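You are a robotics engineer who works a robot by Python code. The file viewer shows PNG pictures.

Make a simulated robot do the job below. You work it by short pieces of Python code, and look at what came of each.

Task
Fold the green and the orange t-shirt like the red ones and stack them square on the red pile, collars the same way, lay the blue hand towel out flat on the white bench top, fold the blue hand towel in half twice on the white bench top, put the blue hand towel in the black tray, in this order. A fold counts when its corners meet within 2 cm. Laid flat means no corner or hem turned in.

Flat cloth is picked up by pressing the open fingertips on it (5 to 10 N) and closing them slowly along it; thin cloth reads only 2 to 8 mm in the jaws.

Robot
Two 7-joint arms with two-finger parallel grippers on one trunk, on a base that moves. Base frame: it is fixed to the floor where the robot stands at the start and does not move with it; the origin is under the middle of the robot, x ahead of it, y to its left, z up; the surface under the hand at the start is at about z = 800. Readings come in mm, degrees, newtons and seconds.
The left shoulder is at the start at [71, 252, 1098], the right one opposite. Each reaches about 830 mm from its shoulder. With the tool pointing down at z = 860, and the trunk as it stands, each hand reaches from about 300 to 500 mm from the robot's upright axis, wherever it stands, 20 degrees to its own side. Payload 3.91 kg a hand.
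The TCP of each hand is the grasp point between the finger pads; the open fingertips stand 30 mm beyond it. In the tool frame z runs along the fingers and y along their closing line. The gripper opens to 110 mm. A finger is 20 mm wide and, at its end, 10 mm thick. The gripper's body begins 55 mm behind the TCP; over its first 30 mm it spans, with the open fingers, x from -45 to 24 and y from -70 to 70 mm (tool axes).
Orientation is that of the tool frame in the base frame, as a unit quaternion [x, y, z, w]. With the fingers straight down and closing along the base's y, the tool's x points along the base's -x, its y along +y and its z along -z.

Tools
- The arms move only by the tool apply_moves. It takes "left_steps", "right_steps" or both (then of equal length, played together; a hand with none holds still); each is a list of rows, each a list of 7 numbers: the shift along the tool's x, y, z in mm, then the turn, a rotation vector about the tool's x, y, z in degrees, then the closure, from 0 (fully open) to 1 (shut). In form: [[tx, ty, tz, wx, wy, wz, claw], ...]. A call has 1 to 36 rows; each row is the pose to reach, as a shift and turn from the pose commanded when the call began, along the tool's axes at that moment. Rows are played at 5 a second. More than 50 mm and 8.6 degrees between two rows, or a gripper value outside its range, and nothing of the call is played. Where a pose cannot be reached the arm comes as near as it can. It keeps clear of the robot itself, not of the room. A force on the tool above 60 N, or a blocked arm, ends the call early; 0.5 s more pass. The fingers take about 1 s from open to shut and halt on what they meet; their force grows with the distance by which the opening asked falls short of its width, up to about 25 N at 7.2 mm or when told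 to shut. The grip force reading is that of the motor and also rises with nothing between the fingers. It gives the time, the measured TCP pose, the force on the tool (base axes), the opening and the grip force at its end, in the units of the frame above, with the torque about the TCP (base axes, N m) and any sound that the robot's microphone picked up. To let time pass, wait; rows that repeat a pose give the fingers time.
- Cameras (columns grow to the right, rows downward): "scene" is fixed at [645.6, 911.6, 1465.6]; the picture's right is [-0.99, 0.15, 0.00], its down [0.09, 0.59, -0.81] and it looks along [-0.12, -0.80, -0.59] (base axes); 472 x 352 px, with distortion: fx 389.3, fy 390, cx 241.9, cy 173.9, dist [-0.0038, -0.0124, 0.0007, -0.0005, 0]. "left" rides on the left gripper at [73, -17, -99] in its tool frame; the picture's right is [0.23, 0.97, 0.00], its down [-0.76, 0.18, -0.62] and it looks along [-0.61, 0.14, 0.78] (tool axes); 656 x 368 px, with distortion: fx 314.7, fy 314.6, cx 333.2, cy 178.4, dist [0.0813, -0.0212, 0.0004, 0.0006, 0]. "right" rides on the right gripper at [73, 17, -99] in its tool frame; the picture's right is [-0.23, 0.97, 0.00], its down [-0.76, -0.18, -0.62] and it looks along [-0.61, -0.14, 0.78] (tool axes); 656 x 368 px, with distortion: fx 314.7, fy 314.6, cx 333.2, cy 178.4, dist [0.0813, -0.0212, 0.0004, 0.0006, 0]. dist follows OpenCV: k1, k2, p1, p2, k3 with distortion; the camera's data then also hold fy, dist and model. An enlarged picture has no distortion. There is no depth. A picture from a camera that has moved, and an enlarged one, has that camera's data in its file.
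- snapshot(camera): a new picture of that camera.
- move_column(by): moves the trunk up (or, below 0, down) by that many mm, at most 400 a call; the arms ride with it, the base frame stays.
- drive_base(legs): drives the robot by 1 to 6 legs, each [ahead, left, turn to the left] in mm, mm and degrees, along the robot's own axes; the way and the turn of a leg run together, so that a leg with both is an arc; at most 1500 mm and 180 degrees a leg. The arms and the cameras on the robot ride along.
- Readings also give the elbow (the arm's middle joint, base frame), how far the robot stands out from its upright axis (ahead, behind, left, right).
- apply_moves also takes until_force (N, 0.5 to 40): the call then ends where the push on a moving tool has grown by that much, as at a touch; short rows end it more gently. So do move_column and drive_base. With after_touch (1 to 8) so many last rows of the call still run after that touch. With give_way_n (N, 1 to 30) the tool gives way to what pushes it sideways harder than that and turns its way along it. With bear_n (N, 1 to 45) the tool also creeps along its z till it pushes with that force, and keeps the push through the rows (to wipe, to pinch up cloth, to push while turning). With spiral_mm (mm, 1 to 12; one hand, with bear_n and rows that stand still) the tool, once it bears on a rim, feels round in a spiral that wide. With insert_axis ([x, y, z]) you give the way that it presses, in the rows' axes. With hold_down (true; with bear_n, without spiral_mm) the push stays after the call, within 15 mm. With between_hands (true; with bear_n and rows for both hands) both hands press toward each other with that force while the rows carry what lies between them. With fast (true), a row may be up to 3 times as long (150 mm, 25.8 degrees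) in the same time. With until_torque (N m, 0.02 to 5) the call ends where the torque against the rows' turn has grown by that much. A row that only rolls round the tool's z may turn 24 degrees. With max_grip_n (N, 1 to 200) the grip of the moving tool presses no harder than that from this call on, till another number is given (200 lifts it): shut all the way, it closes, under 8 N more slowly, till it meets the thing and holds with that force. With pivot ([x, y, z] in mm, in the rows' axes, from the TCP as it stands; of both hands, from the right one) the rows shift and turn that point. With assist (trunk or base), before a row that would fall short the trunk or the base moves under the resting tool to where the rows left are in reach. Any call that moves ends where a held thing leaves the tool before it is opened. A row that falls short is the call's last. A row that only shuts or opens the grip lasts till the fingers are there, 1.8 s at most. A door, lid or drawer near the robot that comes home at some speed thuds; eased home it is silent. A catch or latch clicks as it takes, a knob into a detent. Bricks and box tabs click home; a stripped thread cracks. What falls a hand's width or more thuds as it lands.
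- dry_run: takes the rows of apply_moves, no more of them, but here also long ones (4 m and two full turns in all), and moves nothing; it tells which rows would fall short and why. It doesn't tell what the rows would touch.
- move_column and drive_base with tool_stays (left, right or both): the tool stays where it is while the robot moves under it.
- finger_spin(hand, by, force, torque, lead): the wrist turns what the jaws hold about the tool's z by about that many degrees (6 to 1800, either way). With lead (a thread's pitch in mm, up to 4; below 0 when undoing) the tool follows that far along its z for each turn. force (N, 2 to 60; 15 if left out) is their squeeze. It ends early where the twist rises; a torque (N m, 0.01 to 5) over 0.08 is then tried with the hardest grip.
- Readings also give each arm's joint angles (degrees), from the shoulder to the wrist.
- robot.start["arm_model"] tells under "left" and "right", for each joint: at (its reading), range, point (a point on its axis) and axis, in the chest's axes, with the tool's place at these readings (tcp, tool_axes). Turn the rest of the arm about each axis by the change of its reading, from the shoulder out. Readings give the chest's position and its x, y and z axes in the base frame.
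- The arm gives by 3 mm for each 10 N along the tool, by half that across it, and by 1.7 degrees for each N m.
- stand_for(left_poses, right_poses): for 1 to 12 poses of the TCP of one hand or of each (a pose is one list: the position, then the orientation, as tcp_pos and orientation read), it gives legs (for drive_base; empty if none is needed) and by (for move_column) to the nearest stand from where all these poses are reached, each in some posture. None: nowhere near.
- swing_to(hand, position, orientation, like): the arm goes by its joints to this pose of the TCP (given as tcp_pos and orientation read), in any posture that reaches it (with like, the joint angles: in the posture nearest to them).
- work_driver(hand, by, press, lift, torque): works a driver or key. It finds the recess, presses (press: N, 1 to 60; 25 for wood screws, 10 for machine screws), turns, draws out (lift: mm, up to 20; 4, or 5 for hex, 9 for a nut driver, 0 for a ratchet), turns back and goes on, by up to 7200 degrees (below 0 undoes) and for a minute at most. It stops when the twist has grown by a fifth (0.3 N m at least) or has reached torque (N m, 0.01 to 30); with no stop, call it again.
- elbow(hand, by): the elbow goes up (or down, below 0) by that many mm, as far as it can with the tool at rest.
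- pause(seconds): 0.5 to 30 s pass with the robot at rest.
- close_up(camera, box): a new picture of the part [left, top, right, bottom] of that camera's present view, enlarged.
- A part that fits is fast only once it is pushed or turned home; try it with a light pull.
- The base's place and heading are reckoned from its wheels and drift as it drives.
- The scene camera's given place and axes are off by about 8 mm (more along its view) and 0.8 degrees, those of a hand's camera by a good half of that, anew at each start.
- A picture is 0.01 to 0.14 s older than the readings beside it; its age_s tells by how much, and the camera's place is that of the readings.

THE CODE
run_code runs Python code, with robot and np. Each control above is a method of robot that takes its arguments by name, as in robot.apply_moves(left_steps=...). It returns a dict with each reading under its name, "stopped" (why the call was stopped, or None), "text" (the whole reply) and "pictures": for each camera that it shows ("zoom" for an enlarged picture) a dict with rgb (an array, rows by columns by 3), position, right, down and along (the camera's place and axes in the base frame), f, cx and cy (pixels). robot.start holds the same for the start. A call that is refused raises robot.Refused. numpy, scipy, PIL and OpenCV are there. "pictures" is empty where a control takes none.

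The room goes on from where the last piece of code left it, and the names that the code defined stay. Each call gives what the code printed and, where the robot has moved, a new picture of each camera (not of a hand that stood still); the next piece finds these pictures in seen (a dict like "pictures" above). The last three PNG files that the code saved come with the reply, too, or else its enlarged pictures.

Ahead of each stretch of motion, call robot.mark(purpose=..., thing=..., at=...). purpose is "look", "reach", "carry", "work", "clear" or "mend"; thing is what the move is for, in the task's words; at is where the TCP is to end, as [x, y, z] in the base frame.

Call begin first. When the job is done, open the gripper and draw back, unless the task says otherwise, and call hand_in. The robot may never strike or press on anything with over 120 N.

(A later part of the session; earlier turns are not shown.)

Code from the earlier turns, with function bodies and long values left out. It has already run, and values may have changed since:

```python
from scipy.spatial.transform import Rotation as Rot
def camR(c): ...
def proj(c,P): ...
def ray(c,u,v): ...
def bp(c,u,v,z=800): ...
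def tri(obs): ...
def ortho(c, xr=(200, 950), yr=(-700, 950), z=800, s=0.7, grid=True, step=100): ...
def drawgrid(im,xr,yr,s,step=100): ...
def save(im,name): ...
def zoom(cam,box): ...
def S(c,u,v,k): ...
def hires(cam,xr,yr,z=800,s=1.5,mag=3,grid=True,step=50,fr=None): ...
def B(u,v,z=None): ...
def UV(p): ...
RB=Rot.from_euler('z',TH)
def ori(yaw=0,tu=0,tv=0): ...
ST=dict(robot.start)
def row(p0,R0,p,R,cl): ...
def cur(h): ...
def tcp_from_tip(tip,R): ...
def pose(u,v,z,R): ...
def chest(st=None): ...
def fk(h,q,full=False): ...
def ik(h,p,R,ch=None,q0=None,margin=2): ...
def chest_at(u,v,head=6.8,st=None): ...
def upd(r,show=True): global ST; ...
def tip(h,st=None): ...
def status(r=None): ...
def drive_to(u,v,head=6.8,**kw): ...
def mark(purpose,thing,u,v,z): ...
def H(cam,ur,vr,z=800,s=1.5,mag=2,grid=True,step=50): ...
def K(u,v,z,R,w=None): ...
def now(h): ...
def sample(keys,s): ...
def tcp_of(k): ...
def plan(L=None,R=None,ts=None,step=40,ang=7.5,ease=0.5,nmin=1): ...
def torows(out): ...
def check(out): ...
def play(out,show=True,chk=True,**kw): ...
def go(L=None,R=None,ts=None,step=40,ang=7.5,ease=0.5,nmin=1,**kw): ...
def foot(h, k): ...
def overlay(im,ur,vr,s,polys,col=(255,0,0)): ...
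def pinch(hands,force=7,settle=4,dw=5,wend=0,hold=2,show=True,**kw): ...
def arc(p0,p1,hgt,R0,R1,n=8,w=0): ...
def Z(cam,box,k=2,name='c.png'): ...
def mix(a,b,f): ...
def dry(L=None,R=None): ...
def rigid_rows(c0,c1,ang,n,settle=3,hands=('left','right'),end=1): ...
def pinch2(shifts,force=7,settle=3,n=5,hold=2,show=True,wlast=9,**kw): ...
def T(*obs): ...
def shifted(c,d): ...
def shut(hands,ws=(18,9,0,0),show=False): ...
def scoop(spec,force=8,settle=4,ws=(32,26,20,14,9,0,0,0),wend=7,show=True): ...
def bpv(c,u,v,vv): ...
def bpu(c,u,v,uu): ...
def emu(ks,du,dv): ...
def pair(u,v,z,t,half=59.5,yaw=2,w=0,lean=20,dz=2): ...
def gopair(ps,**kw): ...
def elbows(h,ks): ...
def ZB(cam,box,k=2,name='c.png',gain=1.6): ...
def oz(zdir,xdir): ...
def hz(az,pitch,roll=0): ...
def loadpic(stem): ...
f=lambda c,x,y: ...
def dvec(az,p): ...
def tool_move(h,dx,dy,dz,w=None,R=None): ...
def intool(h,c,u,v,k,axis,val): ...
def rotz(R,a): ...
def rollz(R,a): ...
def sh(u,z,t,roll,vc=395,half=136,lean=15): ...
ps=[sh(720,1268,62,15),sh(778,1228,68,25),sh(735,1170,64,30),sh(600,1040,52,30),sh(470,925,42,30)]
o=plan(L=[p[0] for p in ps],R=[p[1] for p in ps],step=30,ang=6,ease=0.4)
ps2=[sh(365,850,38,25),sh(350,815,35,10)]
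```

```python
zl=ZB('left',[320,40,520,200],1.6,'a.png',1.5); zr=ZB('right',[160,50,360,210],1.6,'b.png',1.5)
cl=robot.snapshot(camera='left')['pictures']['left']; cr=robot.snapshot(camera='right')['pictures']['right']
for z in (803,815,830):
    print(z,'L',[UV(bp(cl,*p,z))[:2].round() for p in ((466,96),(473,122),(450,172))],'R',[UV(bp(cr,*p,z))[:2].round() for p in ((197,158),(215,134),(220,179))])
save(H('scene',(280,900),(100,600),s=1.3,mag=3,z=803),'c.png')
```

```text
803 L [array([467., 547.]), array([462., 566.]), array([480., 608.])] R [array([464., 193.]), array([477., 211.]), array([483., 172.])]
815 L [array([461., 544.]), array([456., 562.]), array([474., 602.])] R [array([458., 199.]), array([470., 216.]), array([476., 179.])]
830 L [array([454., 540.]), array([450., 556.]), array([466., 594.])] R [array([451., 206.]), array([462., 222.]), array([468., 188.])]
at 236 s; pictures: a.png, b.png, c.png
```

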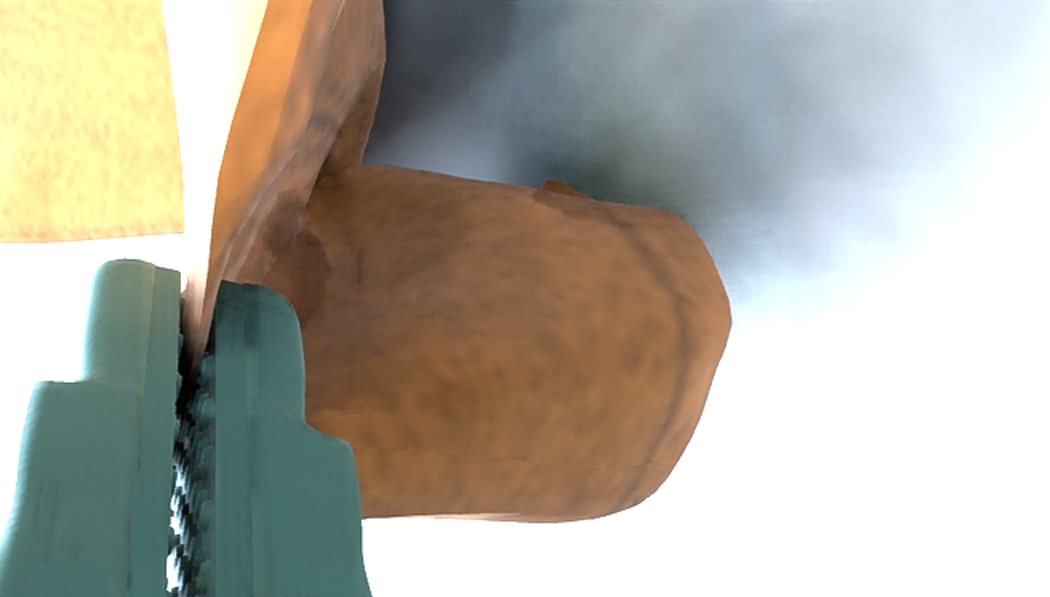

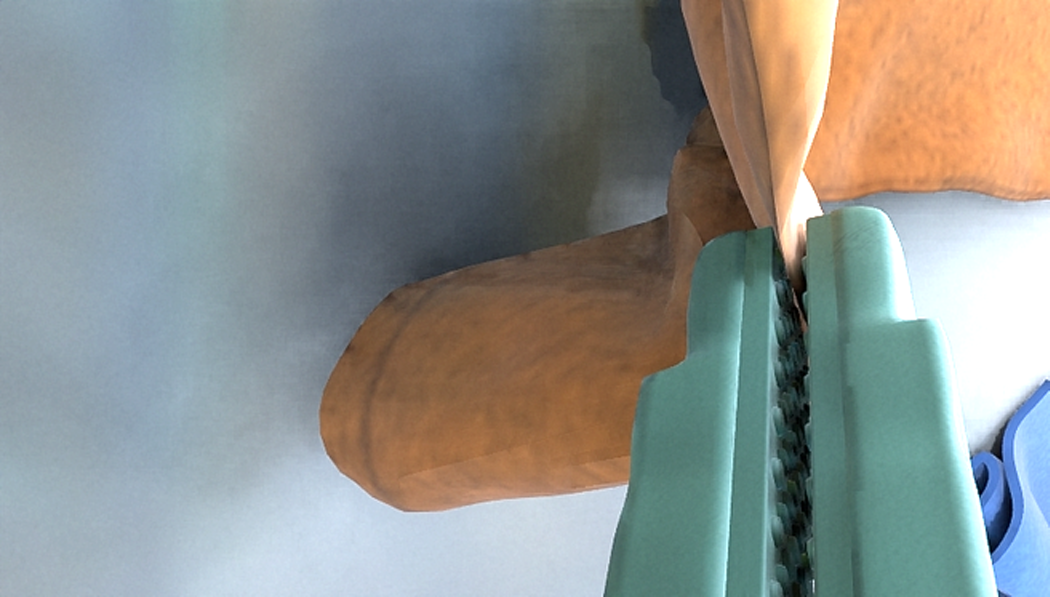

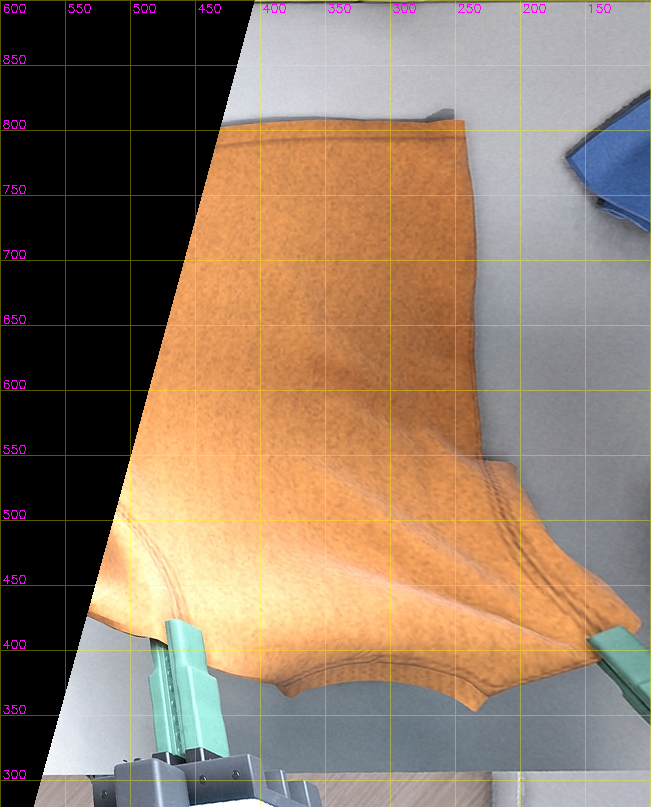

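```python
ps=[sh(412,918,34,30,half=137),sh(388,880,30,28,half=116),sh(368,845,27,22,half=117),sh(356,824,26,16,half=131),sh(351,817,25,12,half=138)]
r=gopair(ps,step=13,ease=0.5)
if r:
    save(H('scene',(250,900),(100,600),s=1.3,mag=3,z=803),'c.png')
    save(H('left',(250,750),(440,720),s=2,mag=1,z=803,step=20),'a.png'); save(H('right',(250,750),(60,340),s=2,mag=1,z=803,step=20),'b.png')
```

```text
t 240.4 stopped None base [-68.9 374.6] 6.8 chest z 1107.2
  left tip [350.7 533.5 819.5] dir [0.41, -0.25, -0.88] w 2.4 gf 23.7 F [0.0, -0.2, -0.1] q [111.8, 56.7, -101.0, 140.5, -132.0, 66.4, -10.0]
  right tip [351.4 258.1 817.1] dir [0.42, 0.26, -0.87] w 2.4 gf 6.5 F [-0.1, 0.1, -0.2] q [110.3, 47.8, -99.9, 138.8, -134.5, 70.7, -3.2]
  > left joints allow a turn about the tool's z of: [190.0, -240.0]
  > right joints allow a turn about the tool's z of: [240.0, -210.0]
at 241 s; pictures: scene, right, left, c.png, a.png, b.png
```

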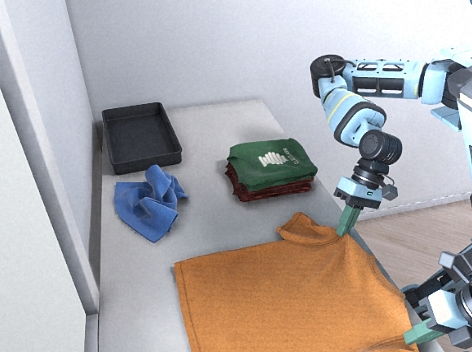

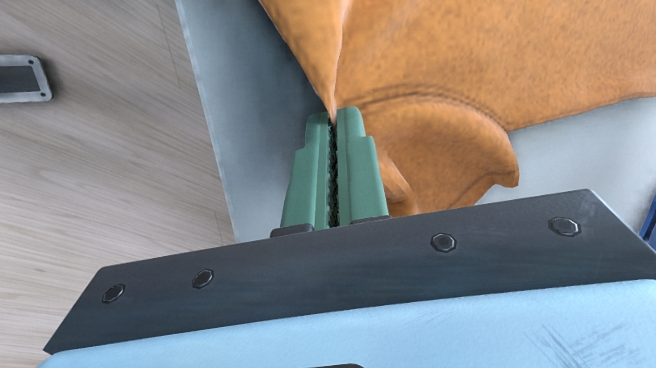

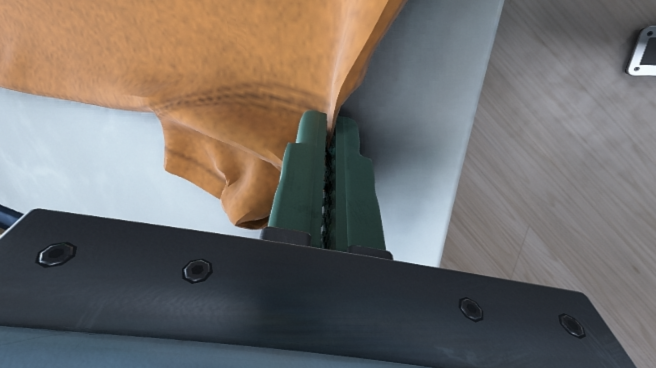

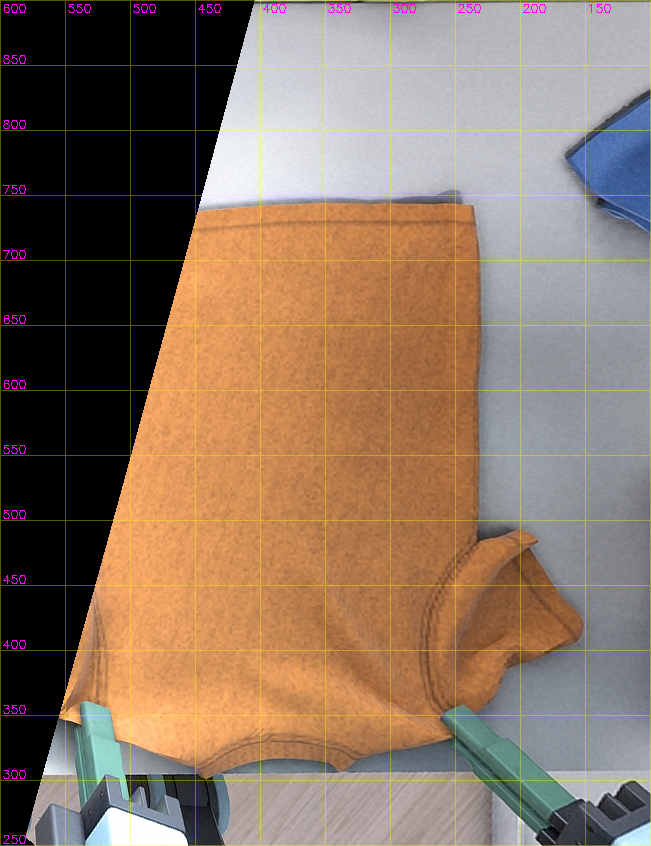

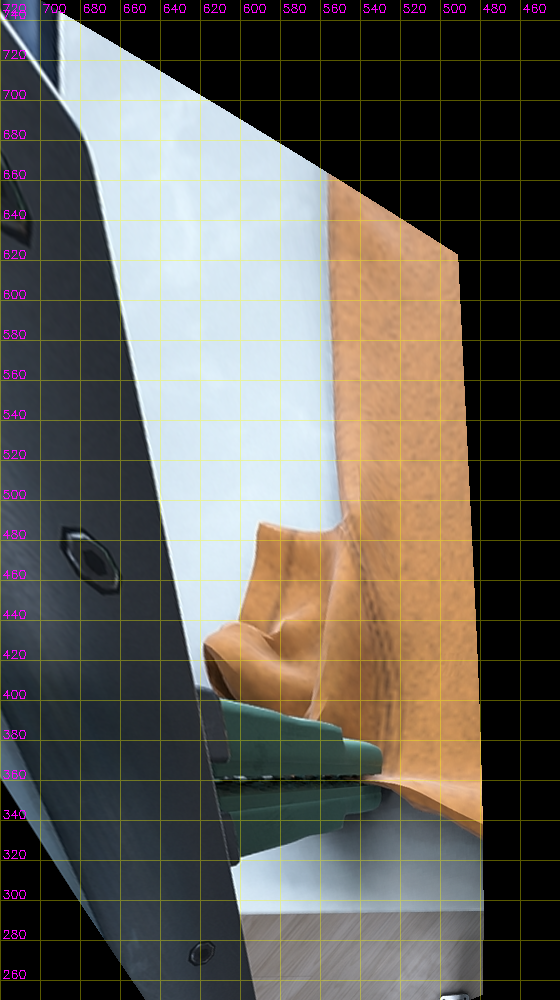

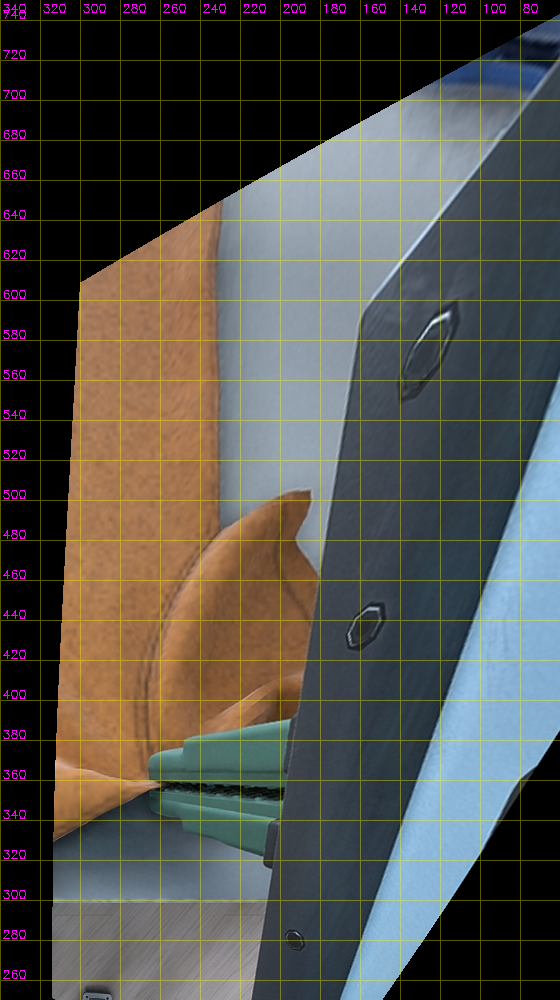

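```python
def at_base(ks,bu,bv):
    b=UV(ST['robot x, y, heading'][:2]); return emu(ks,b[0]-bu,b[1]-bv)
def sidefold(sg,c=393,tf=30,yf=0,tv=25):
    # sg=-1: right side, +1: left side
    near=[K(412,c+sg*225,880,ori(0,0,0)),K(412,c+sg*225,803,ori(0,0,0)),K(412,c+sg*90,930,ori(0,0,sg*10)),K(412,c-sg*35,818,ori(0,0,sg*tv)),K(412,c-sg*55,830,ori(0,0,sg*tv))]
    far=[K(722,c+sg*145,880,rotz(ori(0,tf,0),sg*yf)),K(722,c+sg*145,807,rotz(ori(0,tf,0),sg*yf)),K(722,c+sg*90,845,rotz(ori(0,tf,sg*10),sg*yf)),K(722,c+sg*55,815,rotz(ori(0,tf,sg*tv),sg*yf)),K(722,c+sg*35,825,rotz(ori(0,tf,sg*tv),sg*yf))]
    return (far,near) if sg<0 else (near,far)
for bu,bv in ((40,393),(40,350),(20,330),(0,330),(40,310)):
  for tf,yf in ((30,0),(35,10)):
    L,R_=sidefold(-1,tf=tf,yf=yf); print(bu,bv,tf,yf,dry(L=at_base(L,bu,bv),R=at_base(R_,bu,bv))[:330].replace('with assist the robot looks for a place from which the rows are in reach',''))
```

```text
40 393 30 0 left hand would fall short: row 1, 2, 3 (row 1: the arm would meet the robot's body; short by 36.0 mm and 7.0 degrees; another posture of the arm reaches the last pose; )
40 393 35 10 left hand would fall short: row 1, 2 (row 1: the arm would meet the robot's body; short by 12.0 mm and 3.0 degrees; another posture of the arm reaches the last pose; )
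40 350 30 0 right hand would fall short: row 5 (row 5: the arm would meet the robot's body; short by 23.0 mm and 0.0 degrees; no clear posture reaches the last pose from here; it does with the base 71.0 mm ahead and 71.0 to the left; it does with the tool turned by [19.0, 22.0, -9.0] degrees about the base axes; with assist the robot looks 
40 350 35 10 right hand would fall short: row 5 (row 5: the arm would meet the robot's body; short by 23.0 mm and 0.0 degrees; no clear posture reaches the last pose from here; it does with the base 71.0 mm ahead and 71.0 to the left; it does with the tool turned by [19.0, 22.0, -9.0] degrees about the base axes; with assist the robot looks 
20 330 30 0 right hand would fall short: row 4, 5 (row 4: the arm would meet the robot's body; short by 22.0 mm and 2.0 degrees; no clear posture reaches the last pose from here; it does with the base -71.0 mm ahead and 71.0 to the left; )
20 330 35 10 right hand would fall short: row 4, 5 (row 4: the arm would meet the robot's body; short by 22.0 mm and 2.0 degrees; no clear posture reaches the last pose from here; it does with the base -71.0 mm ahead and 71.0 to the left; )
0 330 30 0 left hand would fall short: row 1, 2 (row 1: the arm would meet the robot's body; short by 10.0 mm and 2.0 degrees; another posture of the arm reaches the last pose; )
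right hand would fall short: row 4, 5 (row 4: the arm would meet the robot's body; short b
0 330 35 10 right hand would fall short: row 4, 5 (row 4: the arm would meet the robot's body; short by 22.0 mm and 2.0 degrees; no clear posture reaches the last pose from here; it does with the base 0.0 mm ahead and 100.0 to the left; it does with the tool turned by [30.0, 4.0, 0.0] degrees about the base axes; with assist the robot looks
40 310 30 0 right hand would fall short: row 4, 5 (row 4: the arm would meet the robot's body; short by 44.0 mm and 4.0 degrees; no clear posture reaches the last pose from here; it does with the base -71.0 mm ahead and 71.0 to the left; )
40 310 35 10 right hand would fall short: row 4, 5 (row 4: the arm would meet the robot's body; short by 44.0 mm and 4.0 degrees; no clear posture reaches the last pose from here; it does with the base -71.0 mm ahead and 71.0 to the left; )
at 241 s; pictures: scene
```

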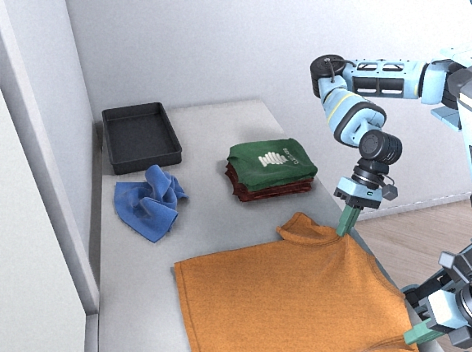

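```python
mark('clear','orange t-shirt: let go of the shoulders',320,533,885)
def shw(u,z,t,roll,half,w): 
    a,b=sh(u,z,t,roll,half=half); return (K(*a[0],a[1],w),K(*b[0],b[1],w))
ps=[shw(350,819,24,10,138,16),shw(341,821,21,8,138,16),shw(331,828,17,6,139,16),shw(324,845,13,4,140,16)]
r=play({'left':[p[0] for p in ps],'right':[p[1] for p in ps]},show=False)
mark('reach','orange t-shirt: right sleeve and hem corner',412,170,890)
kl=[K(345,520,895,ori(75,10,-10),25),K(480,380,905,ori(35,20,-3),36),K(613,262,868,ori(0,30,0),36)]
kr=[K(322,245,890,ori(-75,8,10),25),K(312,215,890,ori(-35,3,3),36),K(305,188,868,ori(0,0,0),36)]
r=go(L=kl,R=kr,step=40,ang=8,ease=0.4,show=False)
if r:
    r=drive_to(40,360)
    save(overlay(H('left',(660,820),(180,380),s=3.5,mag=1,z=804,step=20),(660,820),(180,380),3.5,foot('left',now('left'))),'a.png')
    save(overlay(H('right',(340,560),(80,300),s=3.5,mag=1,z=806,step=20),(340,560),(80,300),3.5,foot('right',now('right'))),'b.png')
    save(H('scene',(250,900),(100,600),s=1.3,mag=3,z=803),'c.png')
```

```text
NOT PLAYED: left hand would fall short: row 15 (row 15: the arm would meet the robot's body; short by 10.0 mm and 2.0 degrees; no clear posture reaches the last pose from here; it does with the base 100.0 mm ahead and 0.0 to the left; it does with the tool turned by [-13.0, -2.0, -8.0] degrees about the base axes; with assist the robot looks for a place from which the rows are in reach)
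at 242 s; pictures: scene, right, left
```

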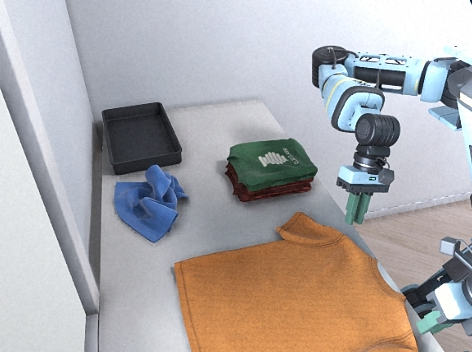

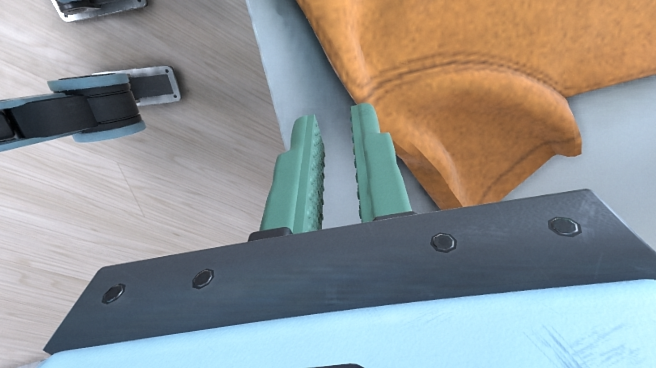

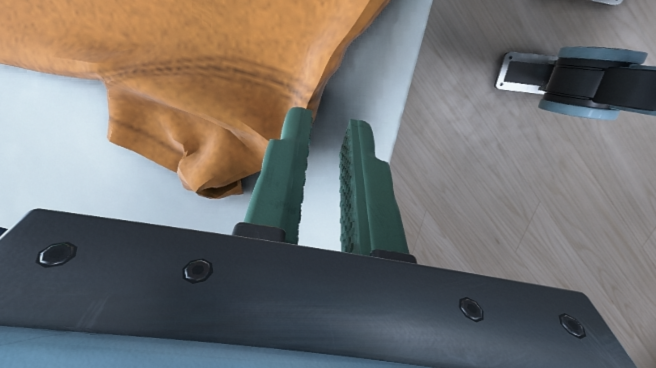

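```python
kl=[K(345,520,895,ori(75,10,-10),25),K(480,390,905,ori(32,20,-3),36),K(613,275,868,rotz(ori(0,32,0),-8),36)]
kr=[K(322,245,890,ori(-75,8,10),25),K(312,220,890,ori(-35,3,3),36),K(305,198,868,ori(0,0,0),36)]
r=go(L=kl,R=kr,step=40,ang=8,ease=0.4,show=False)
if r:
    r=drive_to(40,350)
    save(overlay(H('left',(660,820),(180,380),s=3.5,mag=1,z=804,step=20),(660,820),(180,380),3.5,foot('left',now('left'))),'a.png')
    save(overlay(H('right',(340,560),(80,300),s=3.5,mag=1,z=806,step=20),(340,560),(80,300),3.5,foot('right',now('right'))),'b.png')
    save(H('scene',(250,900),(100,600),s=1.3,mag=3,z=803),'c.png')
```

```text
leg [108.9 -24.7   0. ]
t 247.5 stopped None base [ 38.2 351.5] 6.6 chest z 1107.9
  left tip [722.  252.5 868.2] dir [0.53, -0.07, -0.85] w 35.6 gf 0.0 F [0.0, -0.1, -0.2] q [122.0, -9.4, -103.9, 52.9, -108.3, 62.8, -117.3]
  right tip [413.3 174.  867.8] dir [0.0, 0.0, -1.0] w 35.6 gf 0.1 F [-0.3, 0.0, -0.1] q [123.3, 48.2, -95.8, 132.8, -90.6, 85.8, -95.6]
at 248 s; pictures: scene, right, left, a.png, b.png, c.png
```

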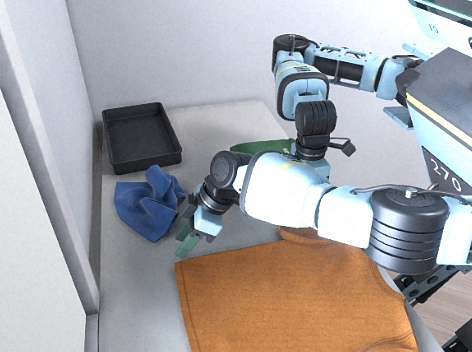

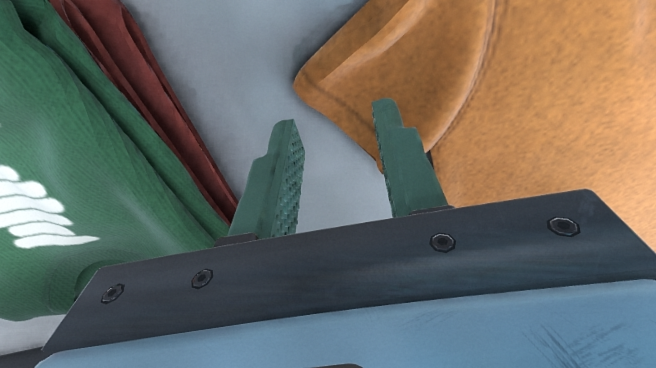

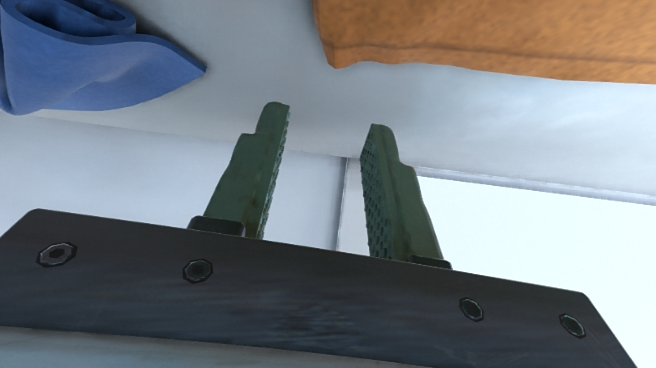

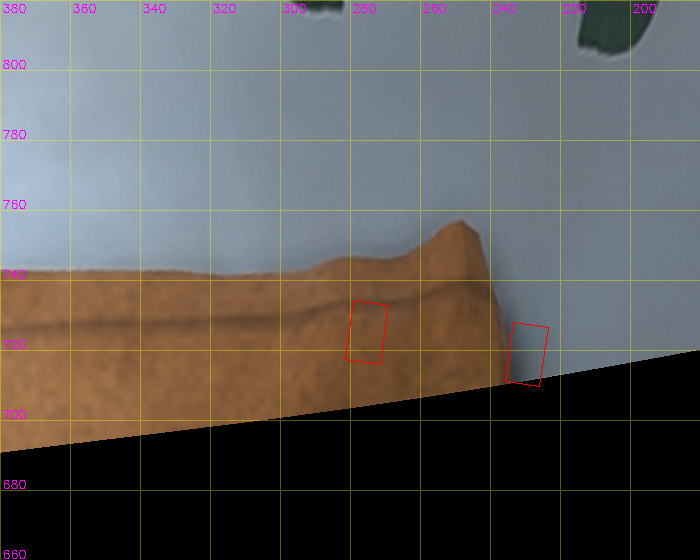

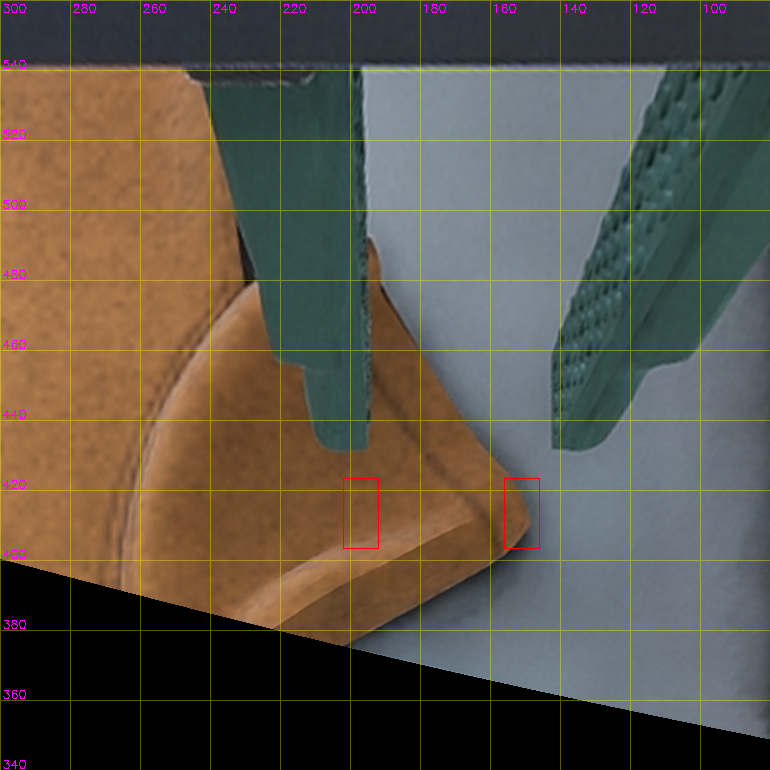

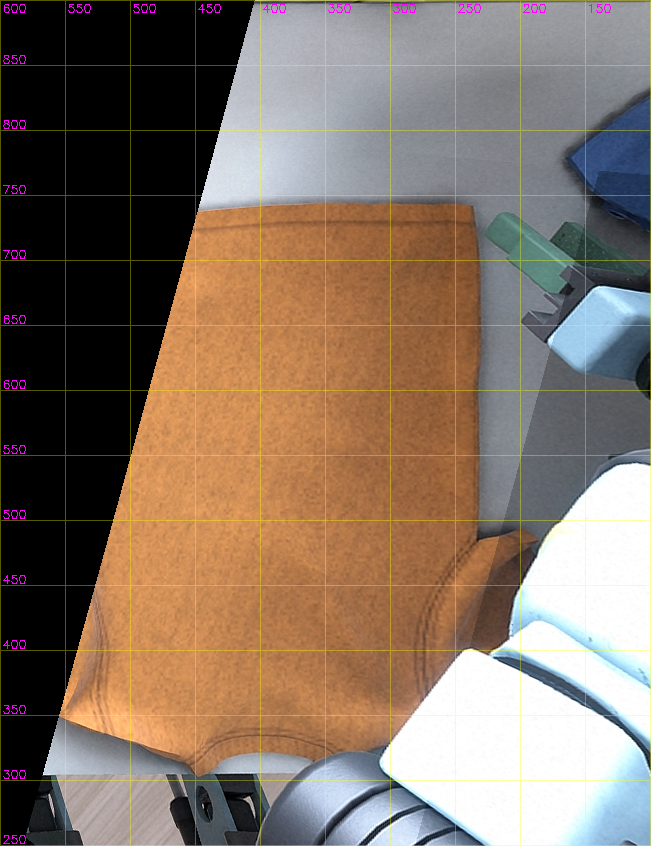

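```python
mark('reach','orange t-shirt: right sleeve and hem corner',413,168,833)
RLh=rotz(ori(0,32,0),-8)
r=go(L=[K(725,252,835,RLh,36),K(724,251,814,RLh,36)],R=[K(413,170,835,ori(0,0,0),36),K(413,167,808,ori(0,0,0),36)],step=18,ease=0.7)
if r:
    r=pinch2({'left':(2,15),'right':(0,15)},7,settle=4,n=5,hold=3)
    zl=ZB('left',[200,30,480,190],1.5,'a.png',1.3); zr=ZB('right',[200,30,480,190],1.5,'b.png',1.3)
```

```text
t 248.9 stopped None base [ 38.5 351.4] 6.6 chest z 1107.9
  left tip [724.4 250.3 813.5] dir [0.53, -0.07, -0.85] w 35.6 gf 0.1 F [-0.1, 0.0, -0.1] q [116.6, -11.5, -106.5, 48.4, -111.0, 58.4, -116.9]
  right tip [413.7 166.2 807.3] dir [0.0, 0.0, -1.0] w 35.6 gf 0.0 F [-0.1, -0.1, 0.2] q [116.0, 48.9, -100.2, 131.6, -100.8, 81.8, -96.5]
  > left joints allow a turn about the tool's z of: [50.0, -310.0]
  > right joints allow a turn about the tool's z of: [270.0, -70.0]
t 251.7 stopped None base [ 38.5 351.4] 6.6 chest z 1107.8
  left tip [730.7 263.1 810.6] dir [0.53, -0.08, -0.85] w 2.8 gf 16.0 F [-0.4, -1.9, 8.2] q [116.3, -9.7, -106.6, 49.1, -111.2, 57.3, -117.5]
  right tip [412.8 181.8 802.1] dir [0.0, 0.0, -1.0] w 5.2 gf 3.1 F [0.1, -1.9, 7.0] q [114.9, 45.9, -100.1, 130.8, -101.8, 81.9, -94.4]
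  > left joints allow a turn about the tool's z of: [50.0, -310.0]
  > right joints allow a turn about the tool's z of: [270.0, -80.0]
at 252 s; pictures: scene, right, left, a.png, b.png
```

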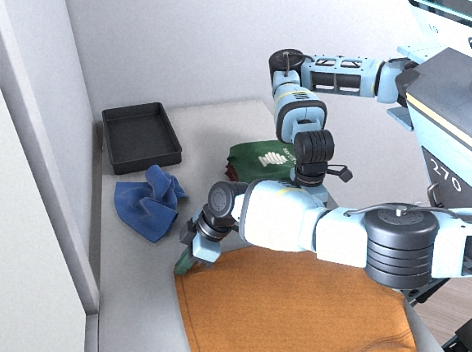

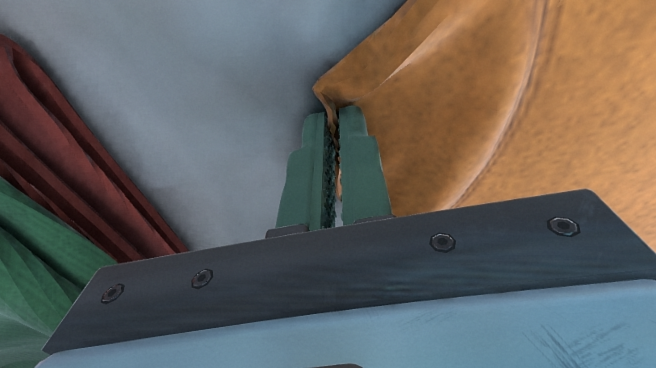

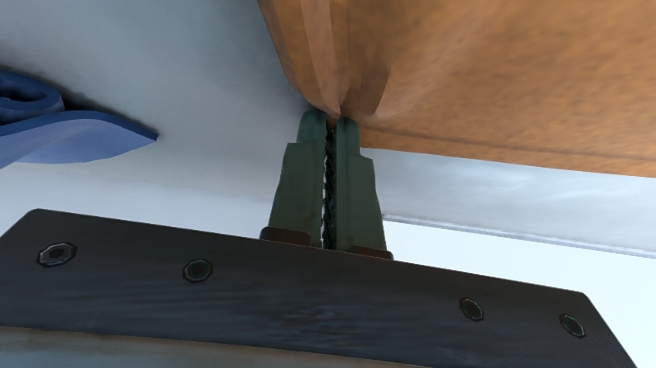

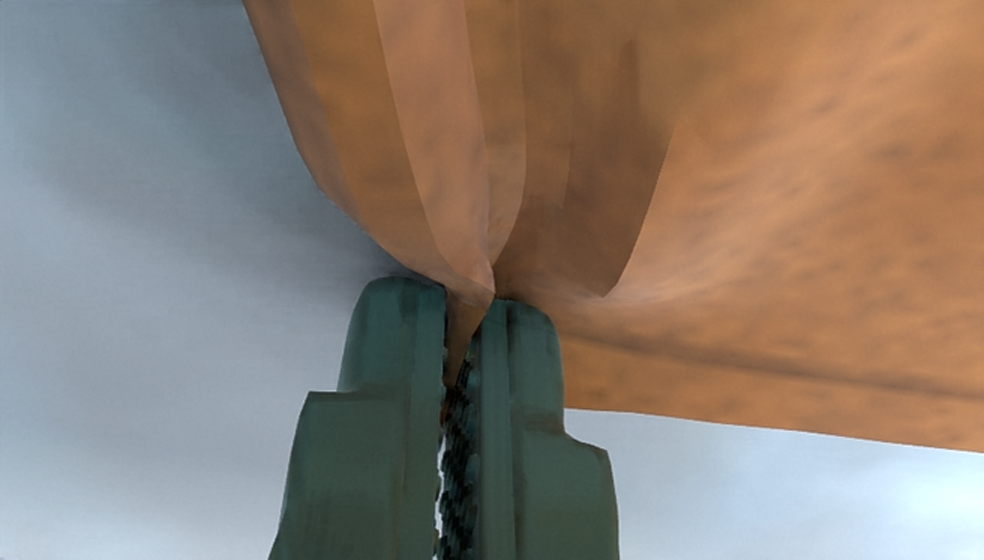

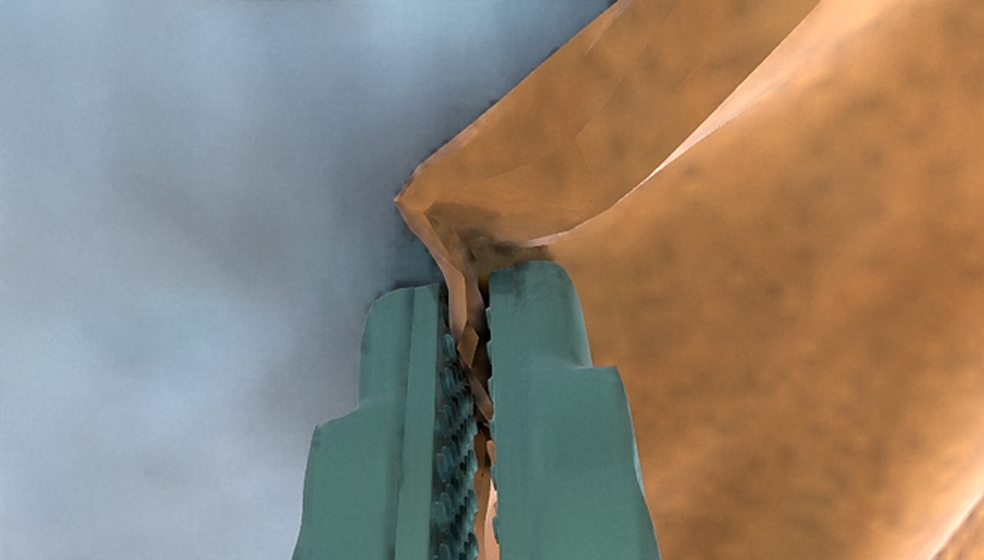

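```python
mark('work','orange t-shirt: fold the right side in',413,435,848)
kr=[K(413,243,866,ori(0,0,-3),0),K(413,305,928,ori(0,0,-9),0),K(413,367,878,ori(0,0,-14),0),K(413,424,822,ori(0,0,-19),0)]
kl=[K(729,285,833,rotz(ori(0,32,-5),-6),0),K(729,306,848,rotz(ori(0,32,-11),-4),0),K(729,324,838,rotz(ori(0,31,-18),-2),0),K(729,339,825,ori(0,30,-25),0)]
r=go(L=kl,R=kr,ts=[0,1,2,3,4],step=22,ease=0.4)
if r:
    save(H('scene',(250,900),(100,600),s=1.3,mag=3,z=808),'c.png')
    save(H('left',(660,820),(220,460),s=3,mag=1,z=810,step=20),'a.png'); save(H('right',(340,560),(240,520),s=3,mag=1,z=810,step=20),'b.png')
```

```text
t 256.8 stopped None base [ 38.5 351.4] 6.6 chest z 1108.8
  left tip [730.  341.  820.4] dir [0.48, -0.4, -0.78] w 2.8 gf 15.4 F [-0.1, -0.1, 0.3] q [113.7, 15.9, -99.5, 72.5, -108.9, 41.3, -113.8]
  right tip [414.6 424.2 818.5] dir [-0.01, -0.33, -0.94] w 3.6 gf 24.9 F [0.2, -0.4, -0.6] q [118.6, -11.6, -101.4, 86.9, -87.4, 97.9, -81.1]
  > left joints allow a turn about the tool's z of: [60.0, -310.0]
  > right joints allow a turn about the tool's z of: [250.0, -90.0]
at 257 s; pictures: scene, right, left, c.png, a.png, b.png
```

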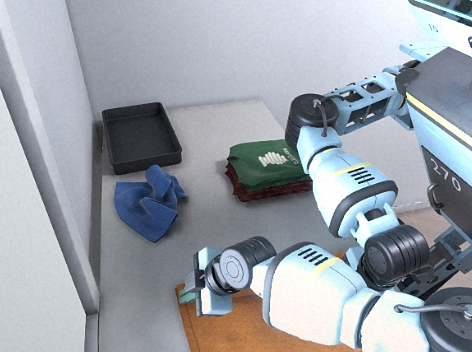

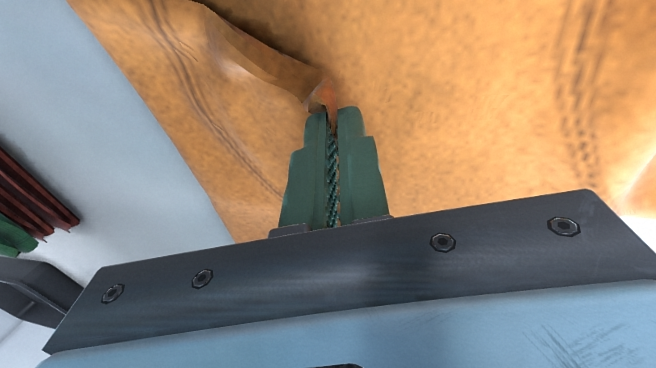

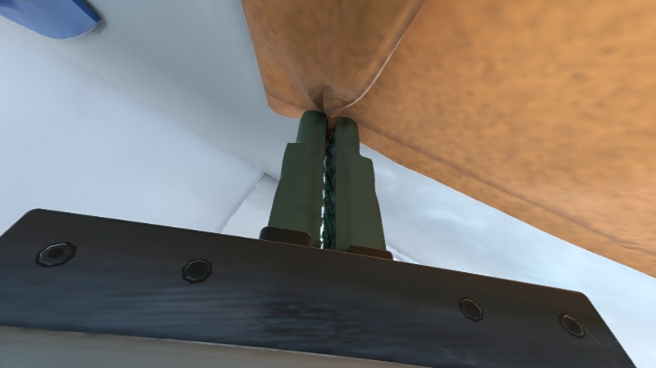

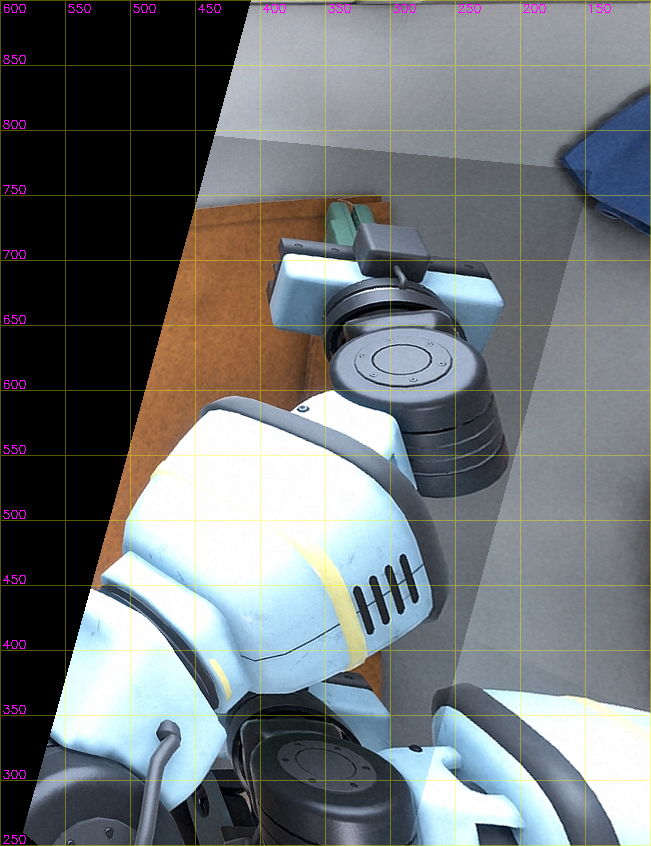

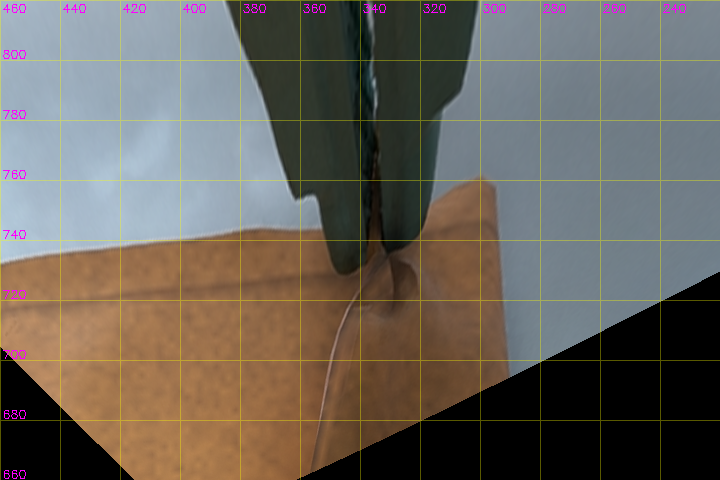

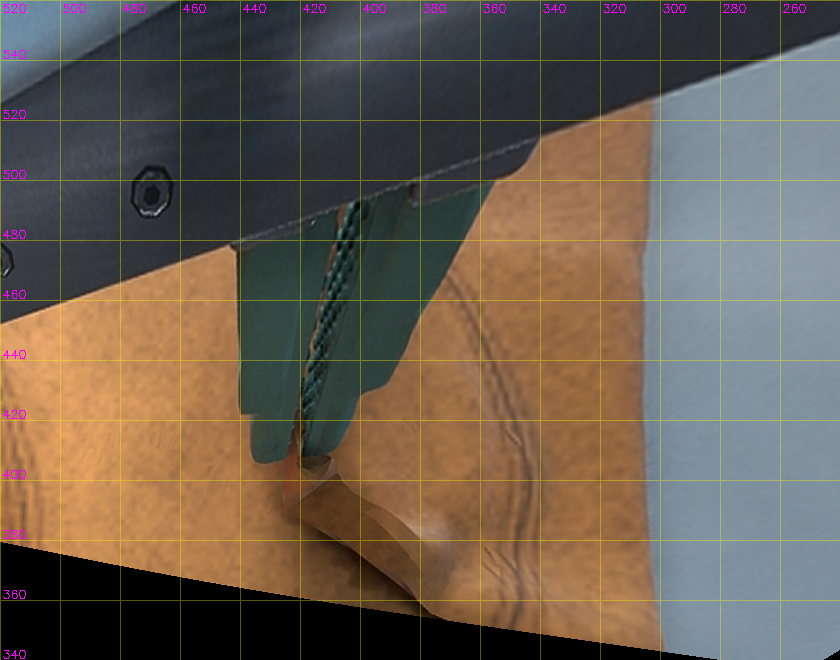

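```python
status()
```

```text
t 256.8 stopped None base [ 38.5 351.4] 6.6 chest z 1108.8
  left tip [730.  341.  820.4] dir [0.48, -0.4, -0.78] w 2.8 gf 15.4 F [-0.1, -0.1, 0.3] q [113.7, 15.9, -99.5, 72.5, -108.9, 41.3, -113.8]
  right tip [414.6 424.2 818.5] dir [-0.01, -0.33, -0.94] w 3.6 gf 24.9 F [0.2, -0.4, -0.6] q [118.6, -11.6, -101.4, 86.9, -87.4, 97.9, -81.1]
  > left joints allow a turn about the tool's z of: [60.0, -310.0]
  > right joints allow a turn about the tool's z of: [250.0, -90.0]
at 257 s; pictures: none, as the robot has not moved
```

```python
save(H('scene',(250,850),(100,700),z=805,s=1.5,mag=2),'a.png')
save(robot.snapshot(camera='left')['pictures']['left']['rgb'],'b.png')
save(robot.snapshot(camera='right')['pictures']['right']['rgb'],'c.png')
```

```text
at 257 s; pictures: a.png, b.png, c.png
```

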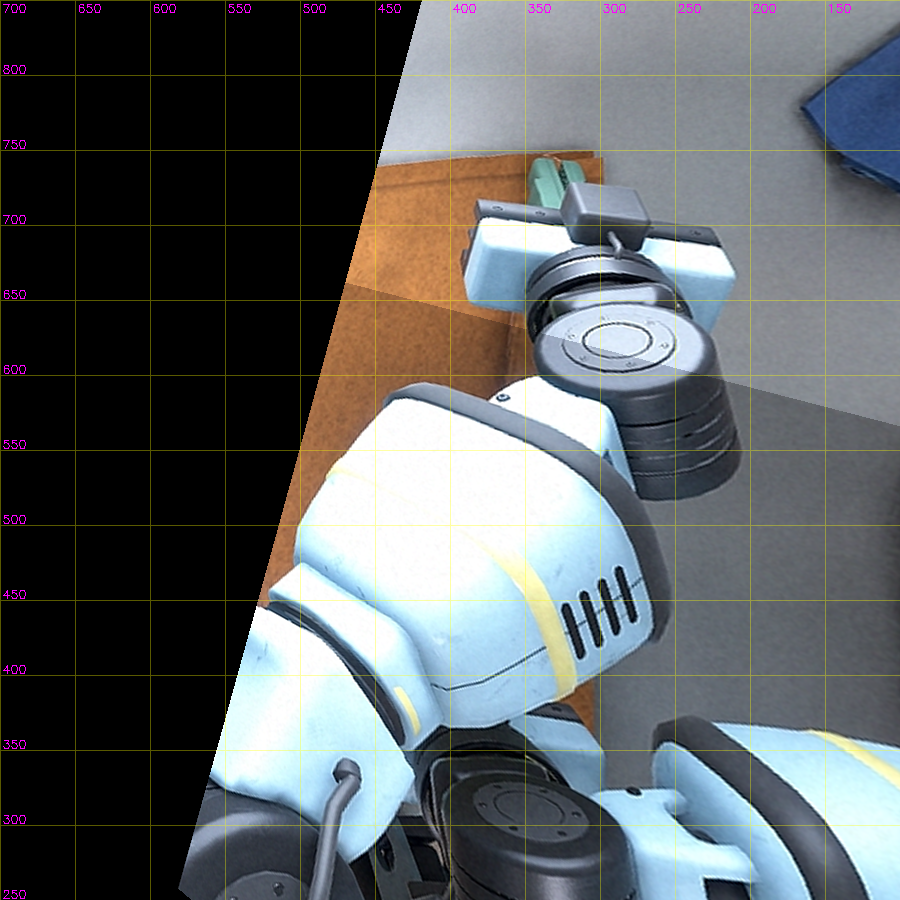

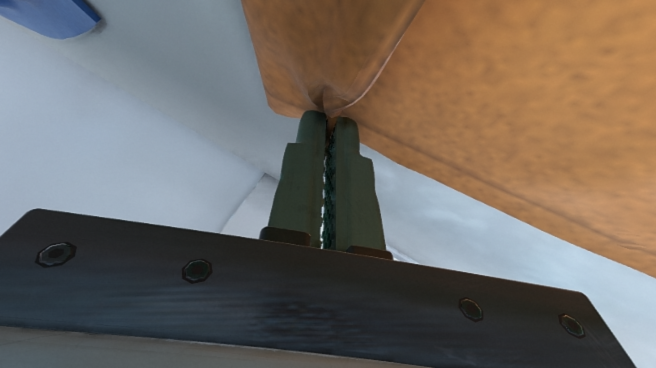

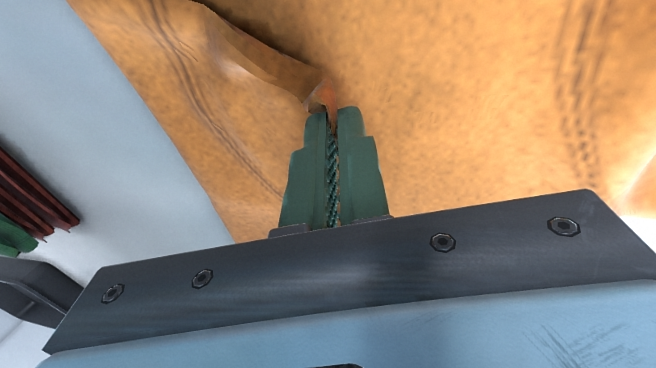

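```python
mark('clear','orange t-shirt',600,520,960)
L1=[K(730,345,819,ori(0,30,-25),0),K(730,346,819,ori(0,30,-25),16),K(730,346,820,ori(0,30,-25),16),K(730,348,822,ori(0,30,-25),16)]
R1=[K(414.6,424.5,818,ori(0,0,-19),0),K(414.6,425,818,ori(0,0,-19),16),K(414.6,425,819,ori(0,0,-19),16),K(414.6,426,821,ori(0,0,-19),16)]
r=play({'left':L1,'right':R1},show=False)
r=go(L=[K(727,366,836,ori(0,30,-25),16),K(715,400,880,ori(0,28,-18),20),K(600,520,950,ori(0,15,0),36)],
     R=[K(414.6,438,836,ori(0,0,-17),16),K(420,430,880,ori(0,0,-8),20),K(480,330,950,ori(0,10,0),36)],ts=[0,1.2,2.4,6.5])
save(H('scene',(250,850),(100,700),z=805,s=1.5,mag=2),'a.png')
```

```text
t 260.6 stopped None base [ 38.5 351.4] 6.6 chest z 1108.4
  left tip [600.1 521.6 948.8] dir [0.26, -0.0, -0.97] w 34.8 gf 0.1 F [0.1, -0.4, -0.1] q [136.6, 38.1, -101.0, 103.7, -91.1, 79.9, -114.4]
  right tip [478.8 330.4 950.6] dir [0.18, -0.0, -0.98] w 35.6 gf 0.2 F [-0.3, -0.2, -0.2] q [129.5, 18.3, -87.7, 111.9, -89.6, 92.4, -86.5]
  > left joints allow a turn about the tool's z of: [50.0, -280.0]
  > right joints allow a turn about the tool's z of: [260.0, -80.0]
at 261 s; pictures: scene, right, left, a.png
```

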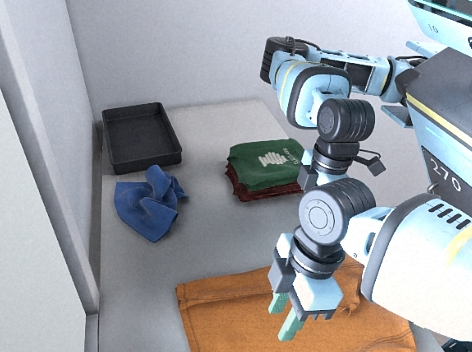

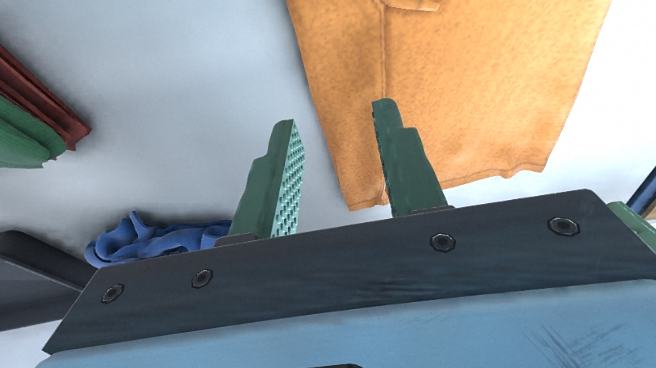

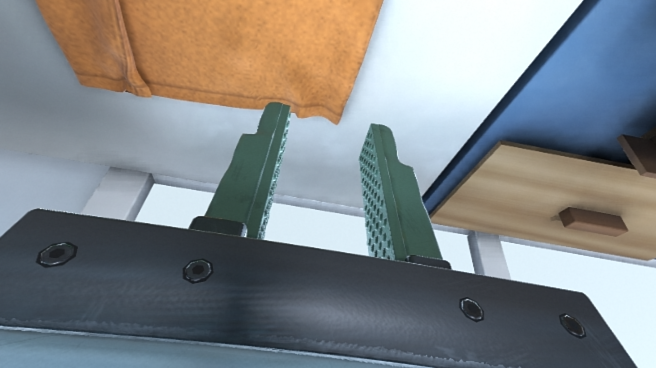

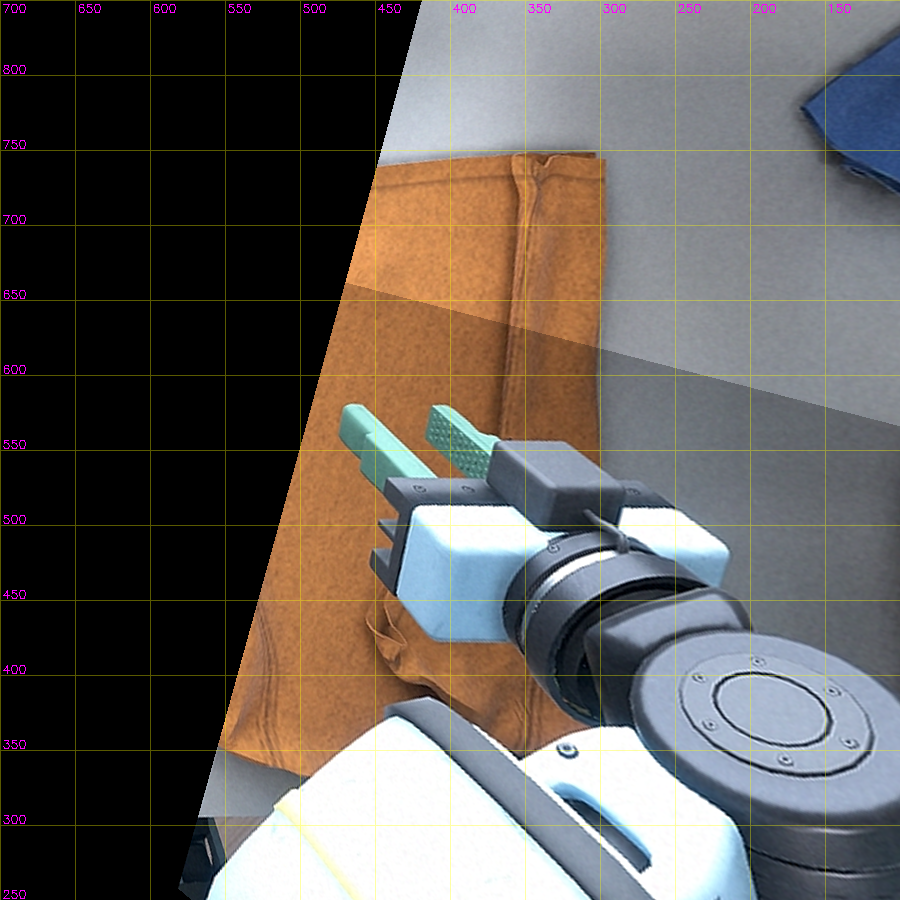

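```python
save(H('right',(450,800),(220,620),z=804,s=2,mag=2),'a.png')
save(H('left',(600,800),(250,650),z=804,s=2,mag=2),'b.png')
```

```text
at 261 s; pictures: a.png, b.png
```

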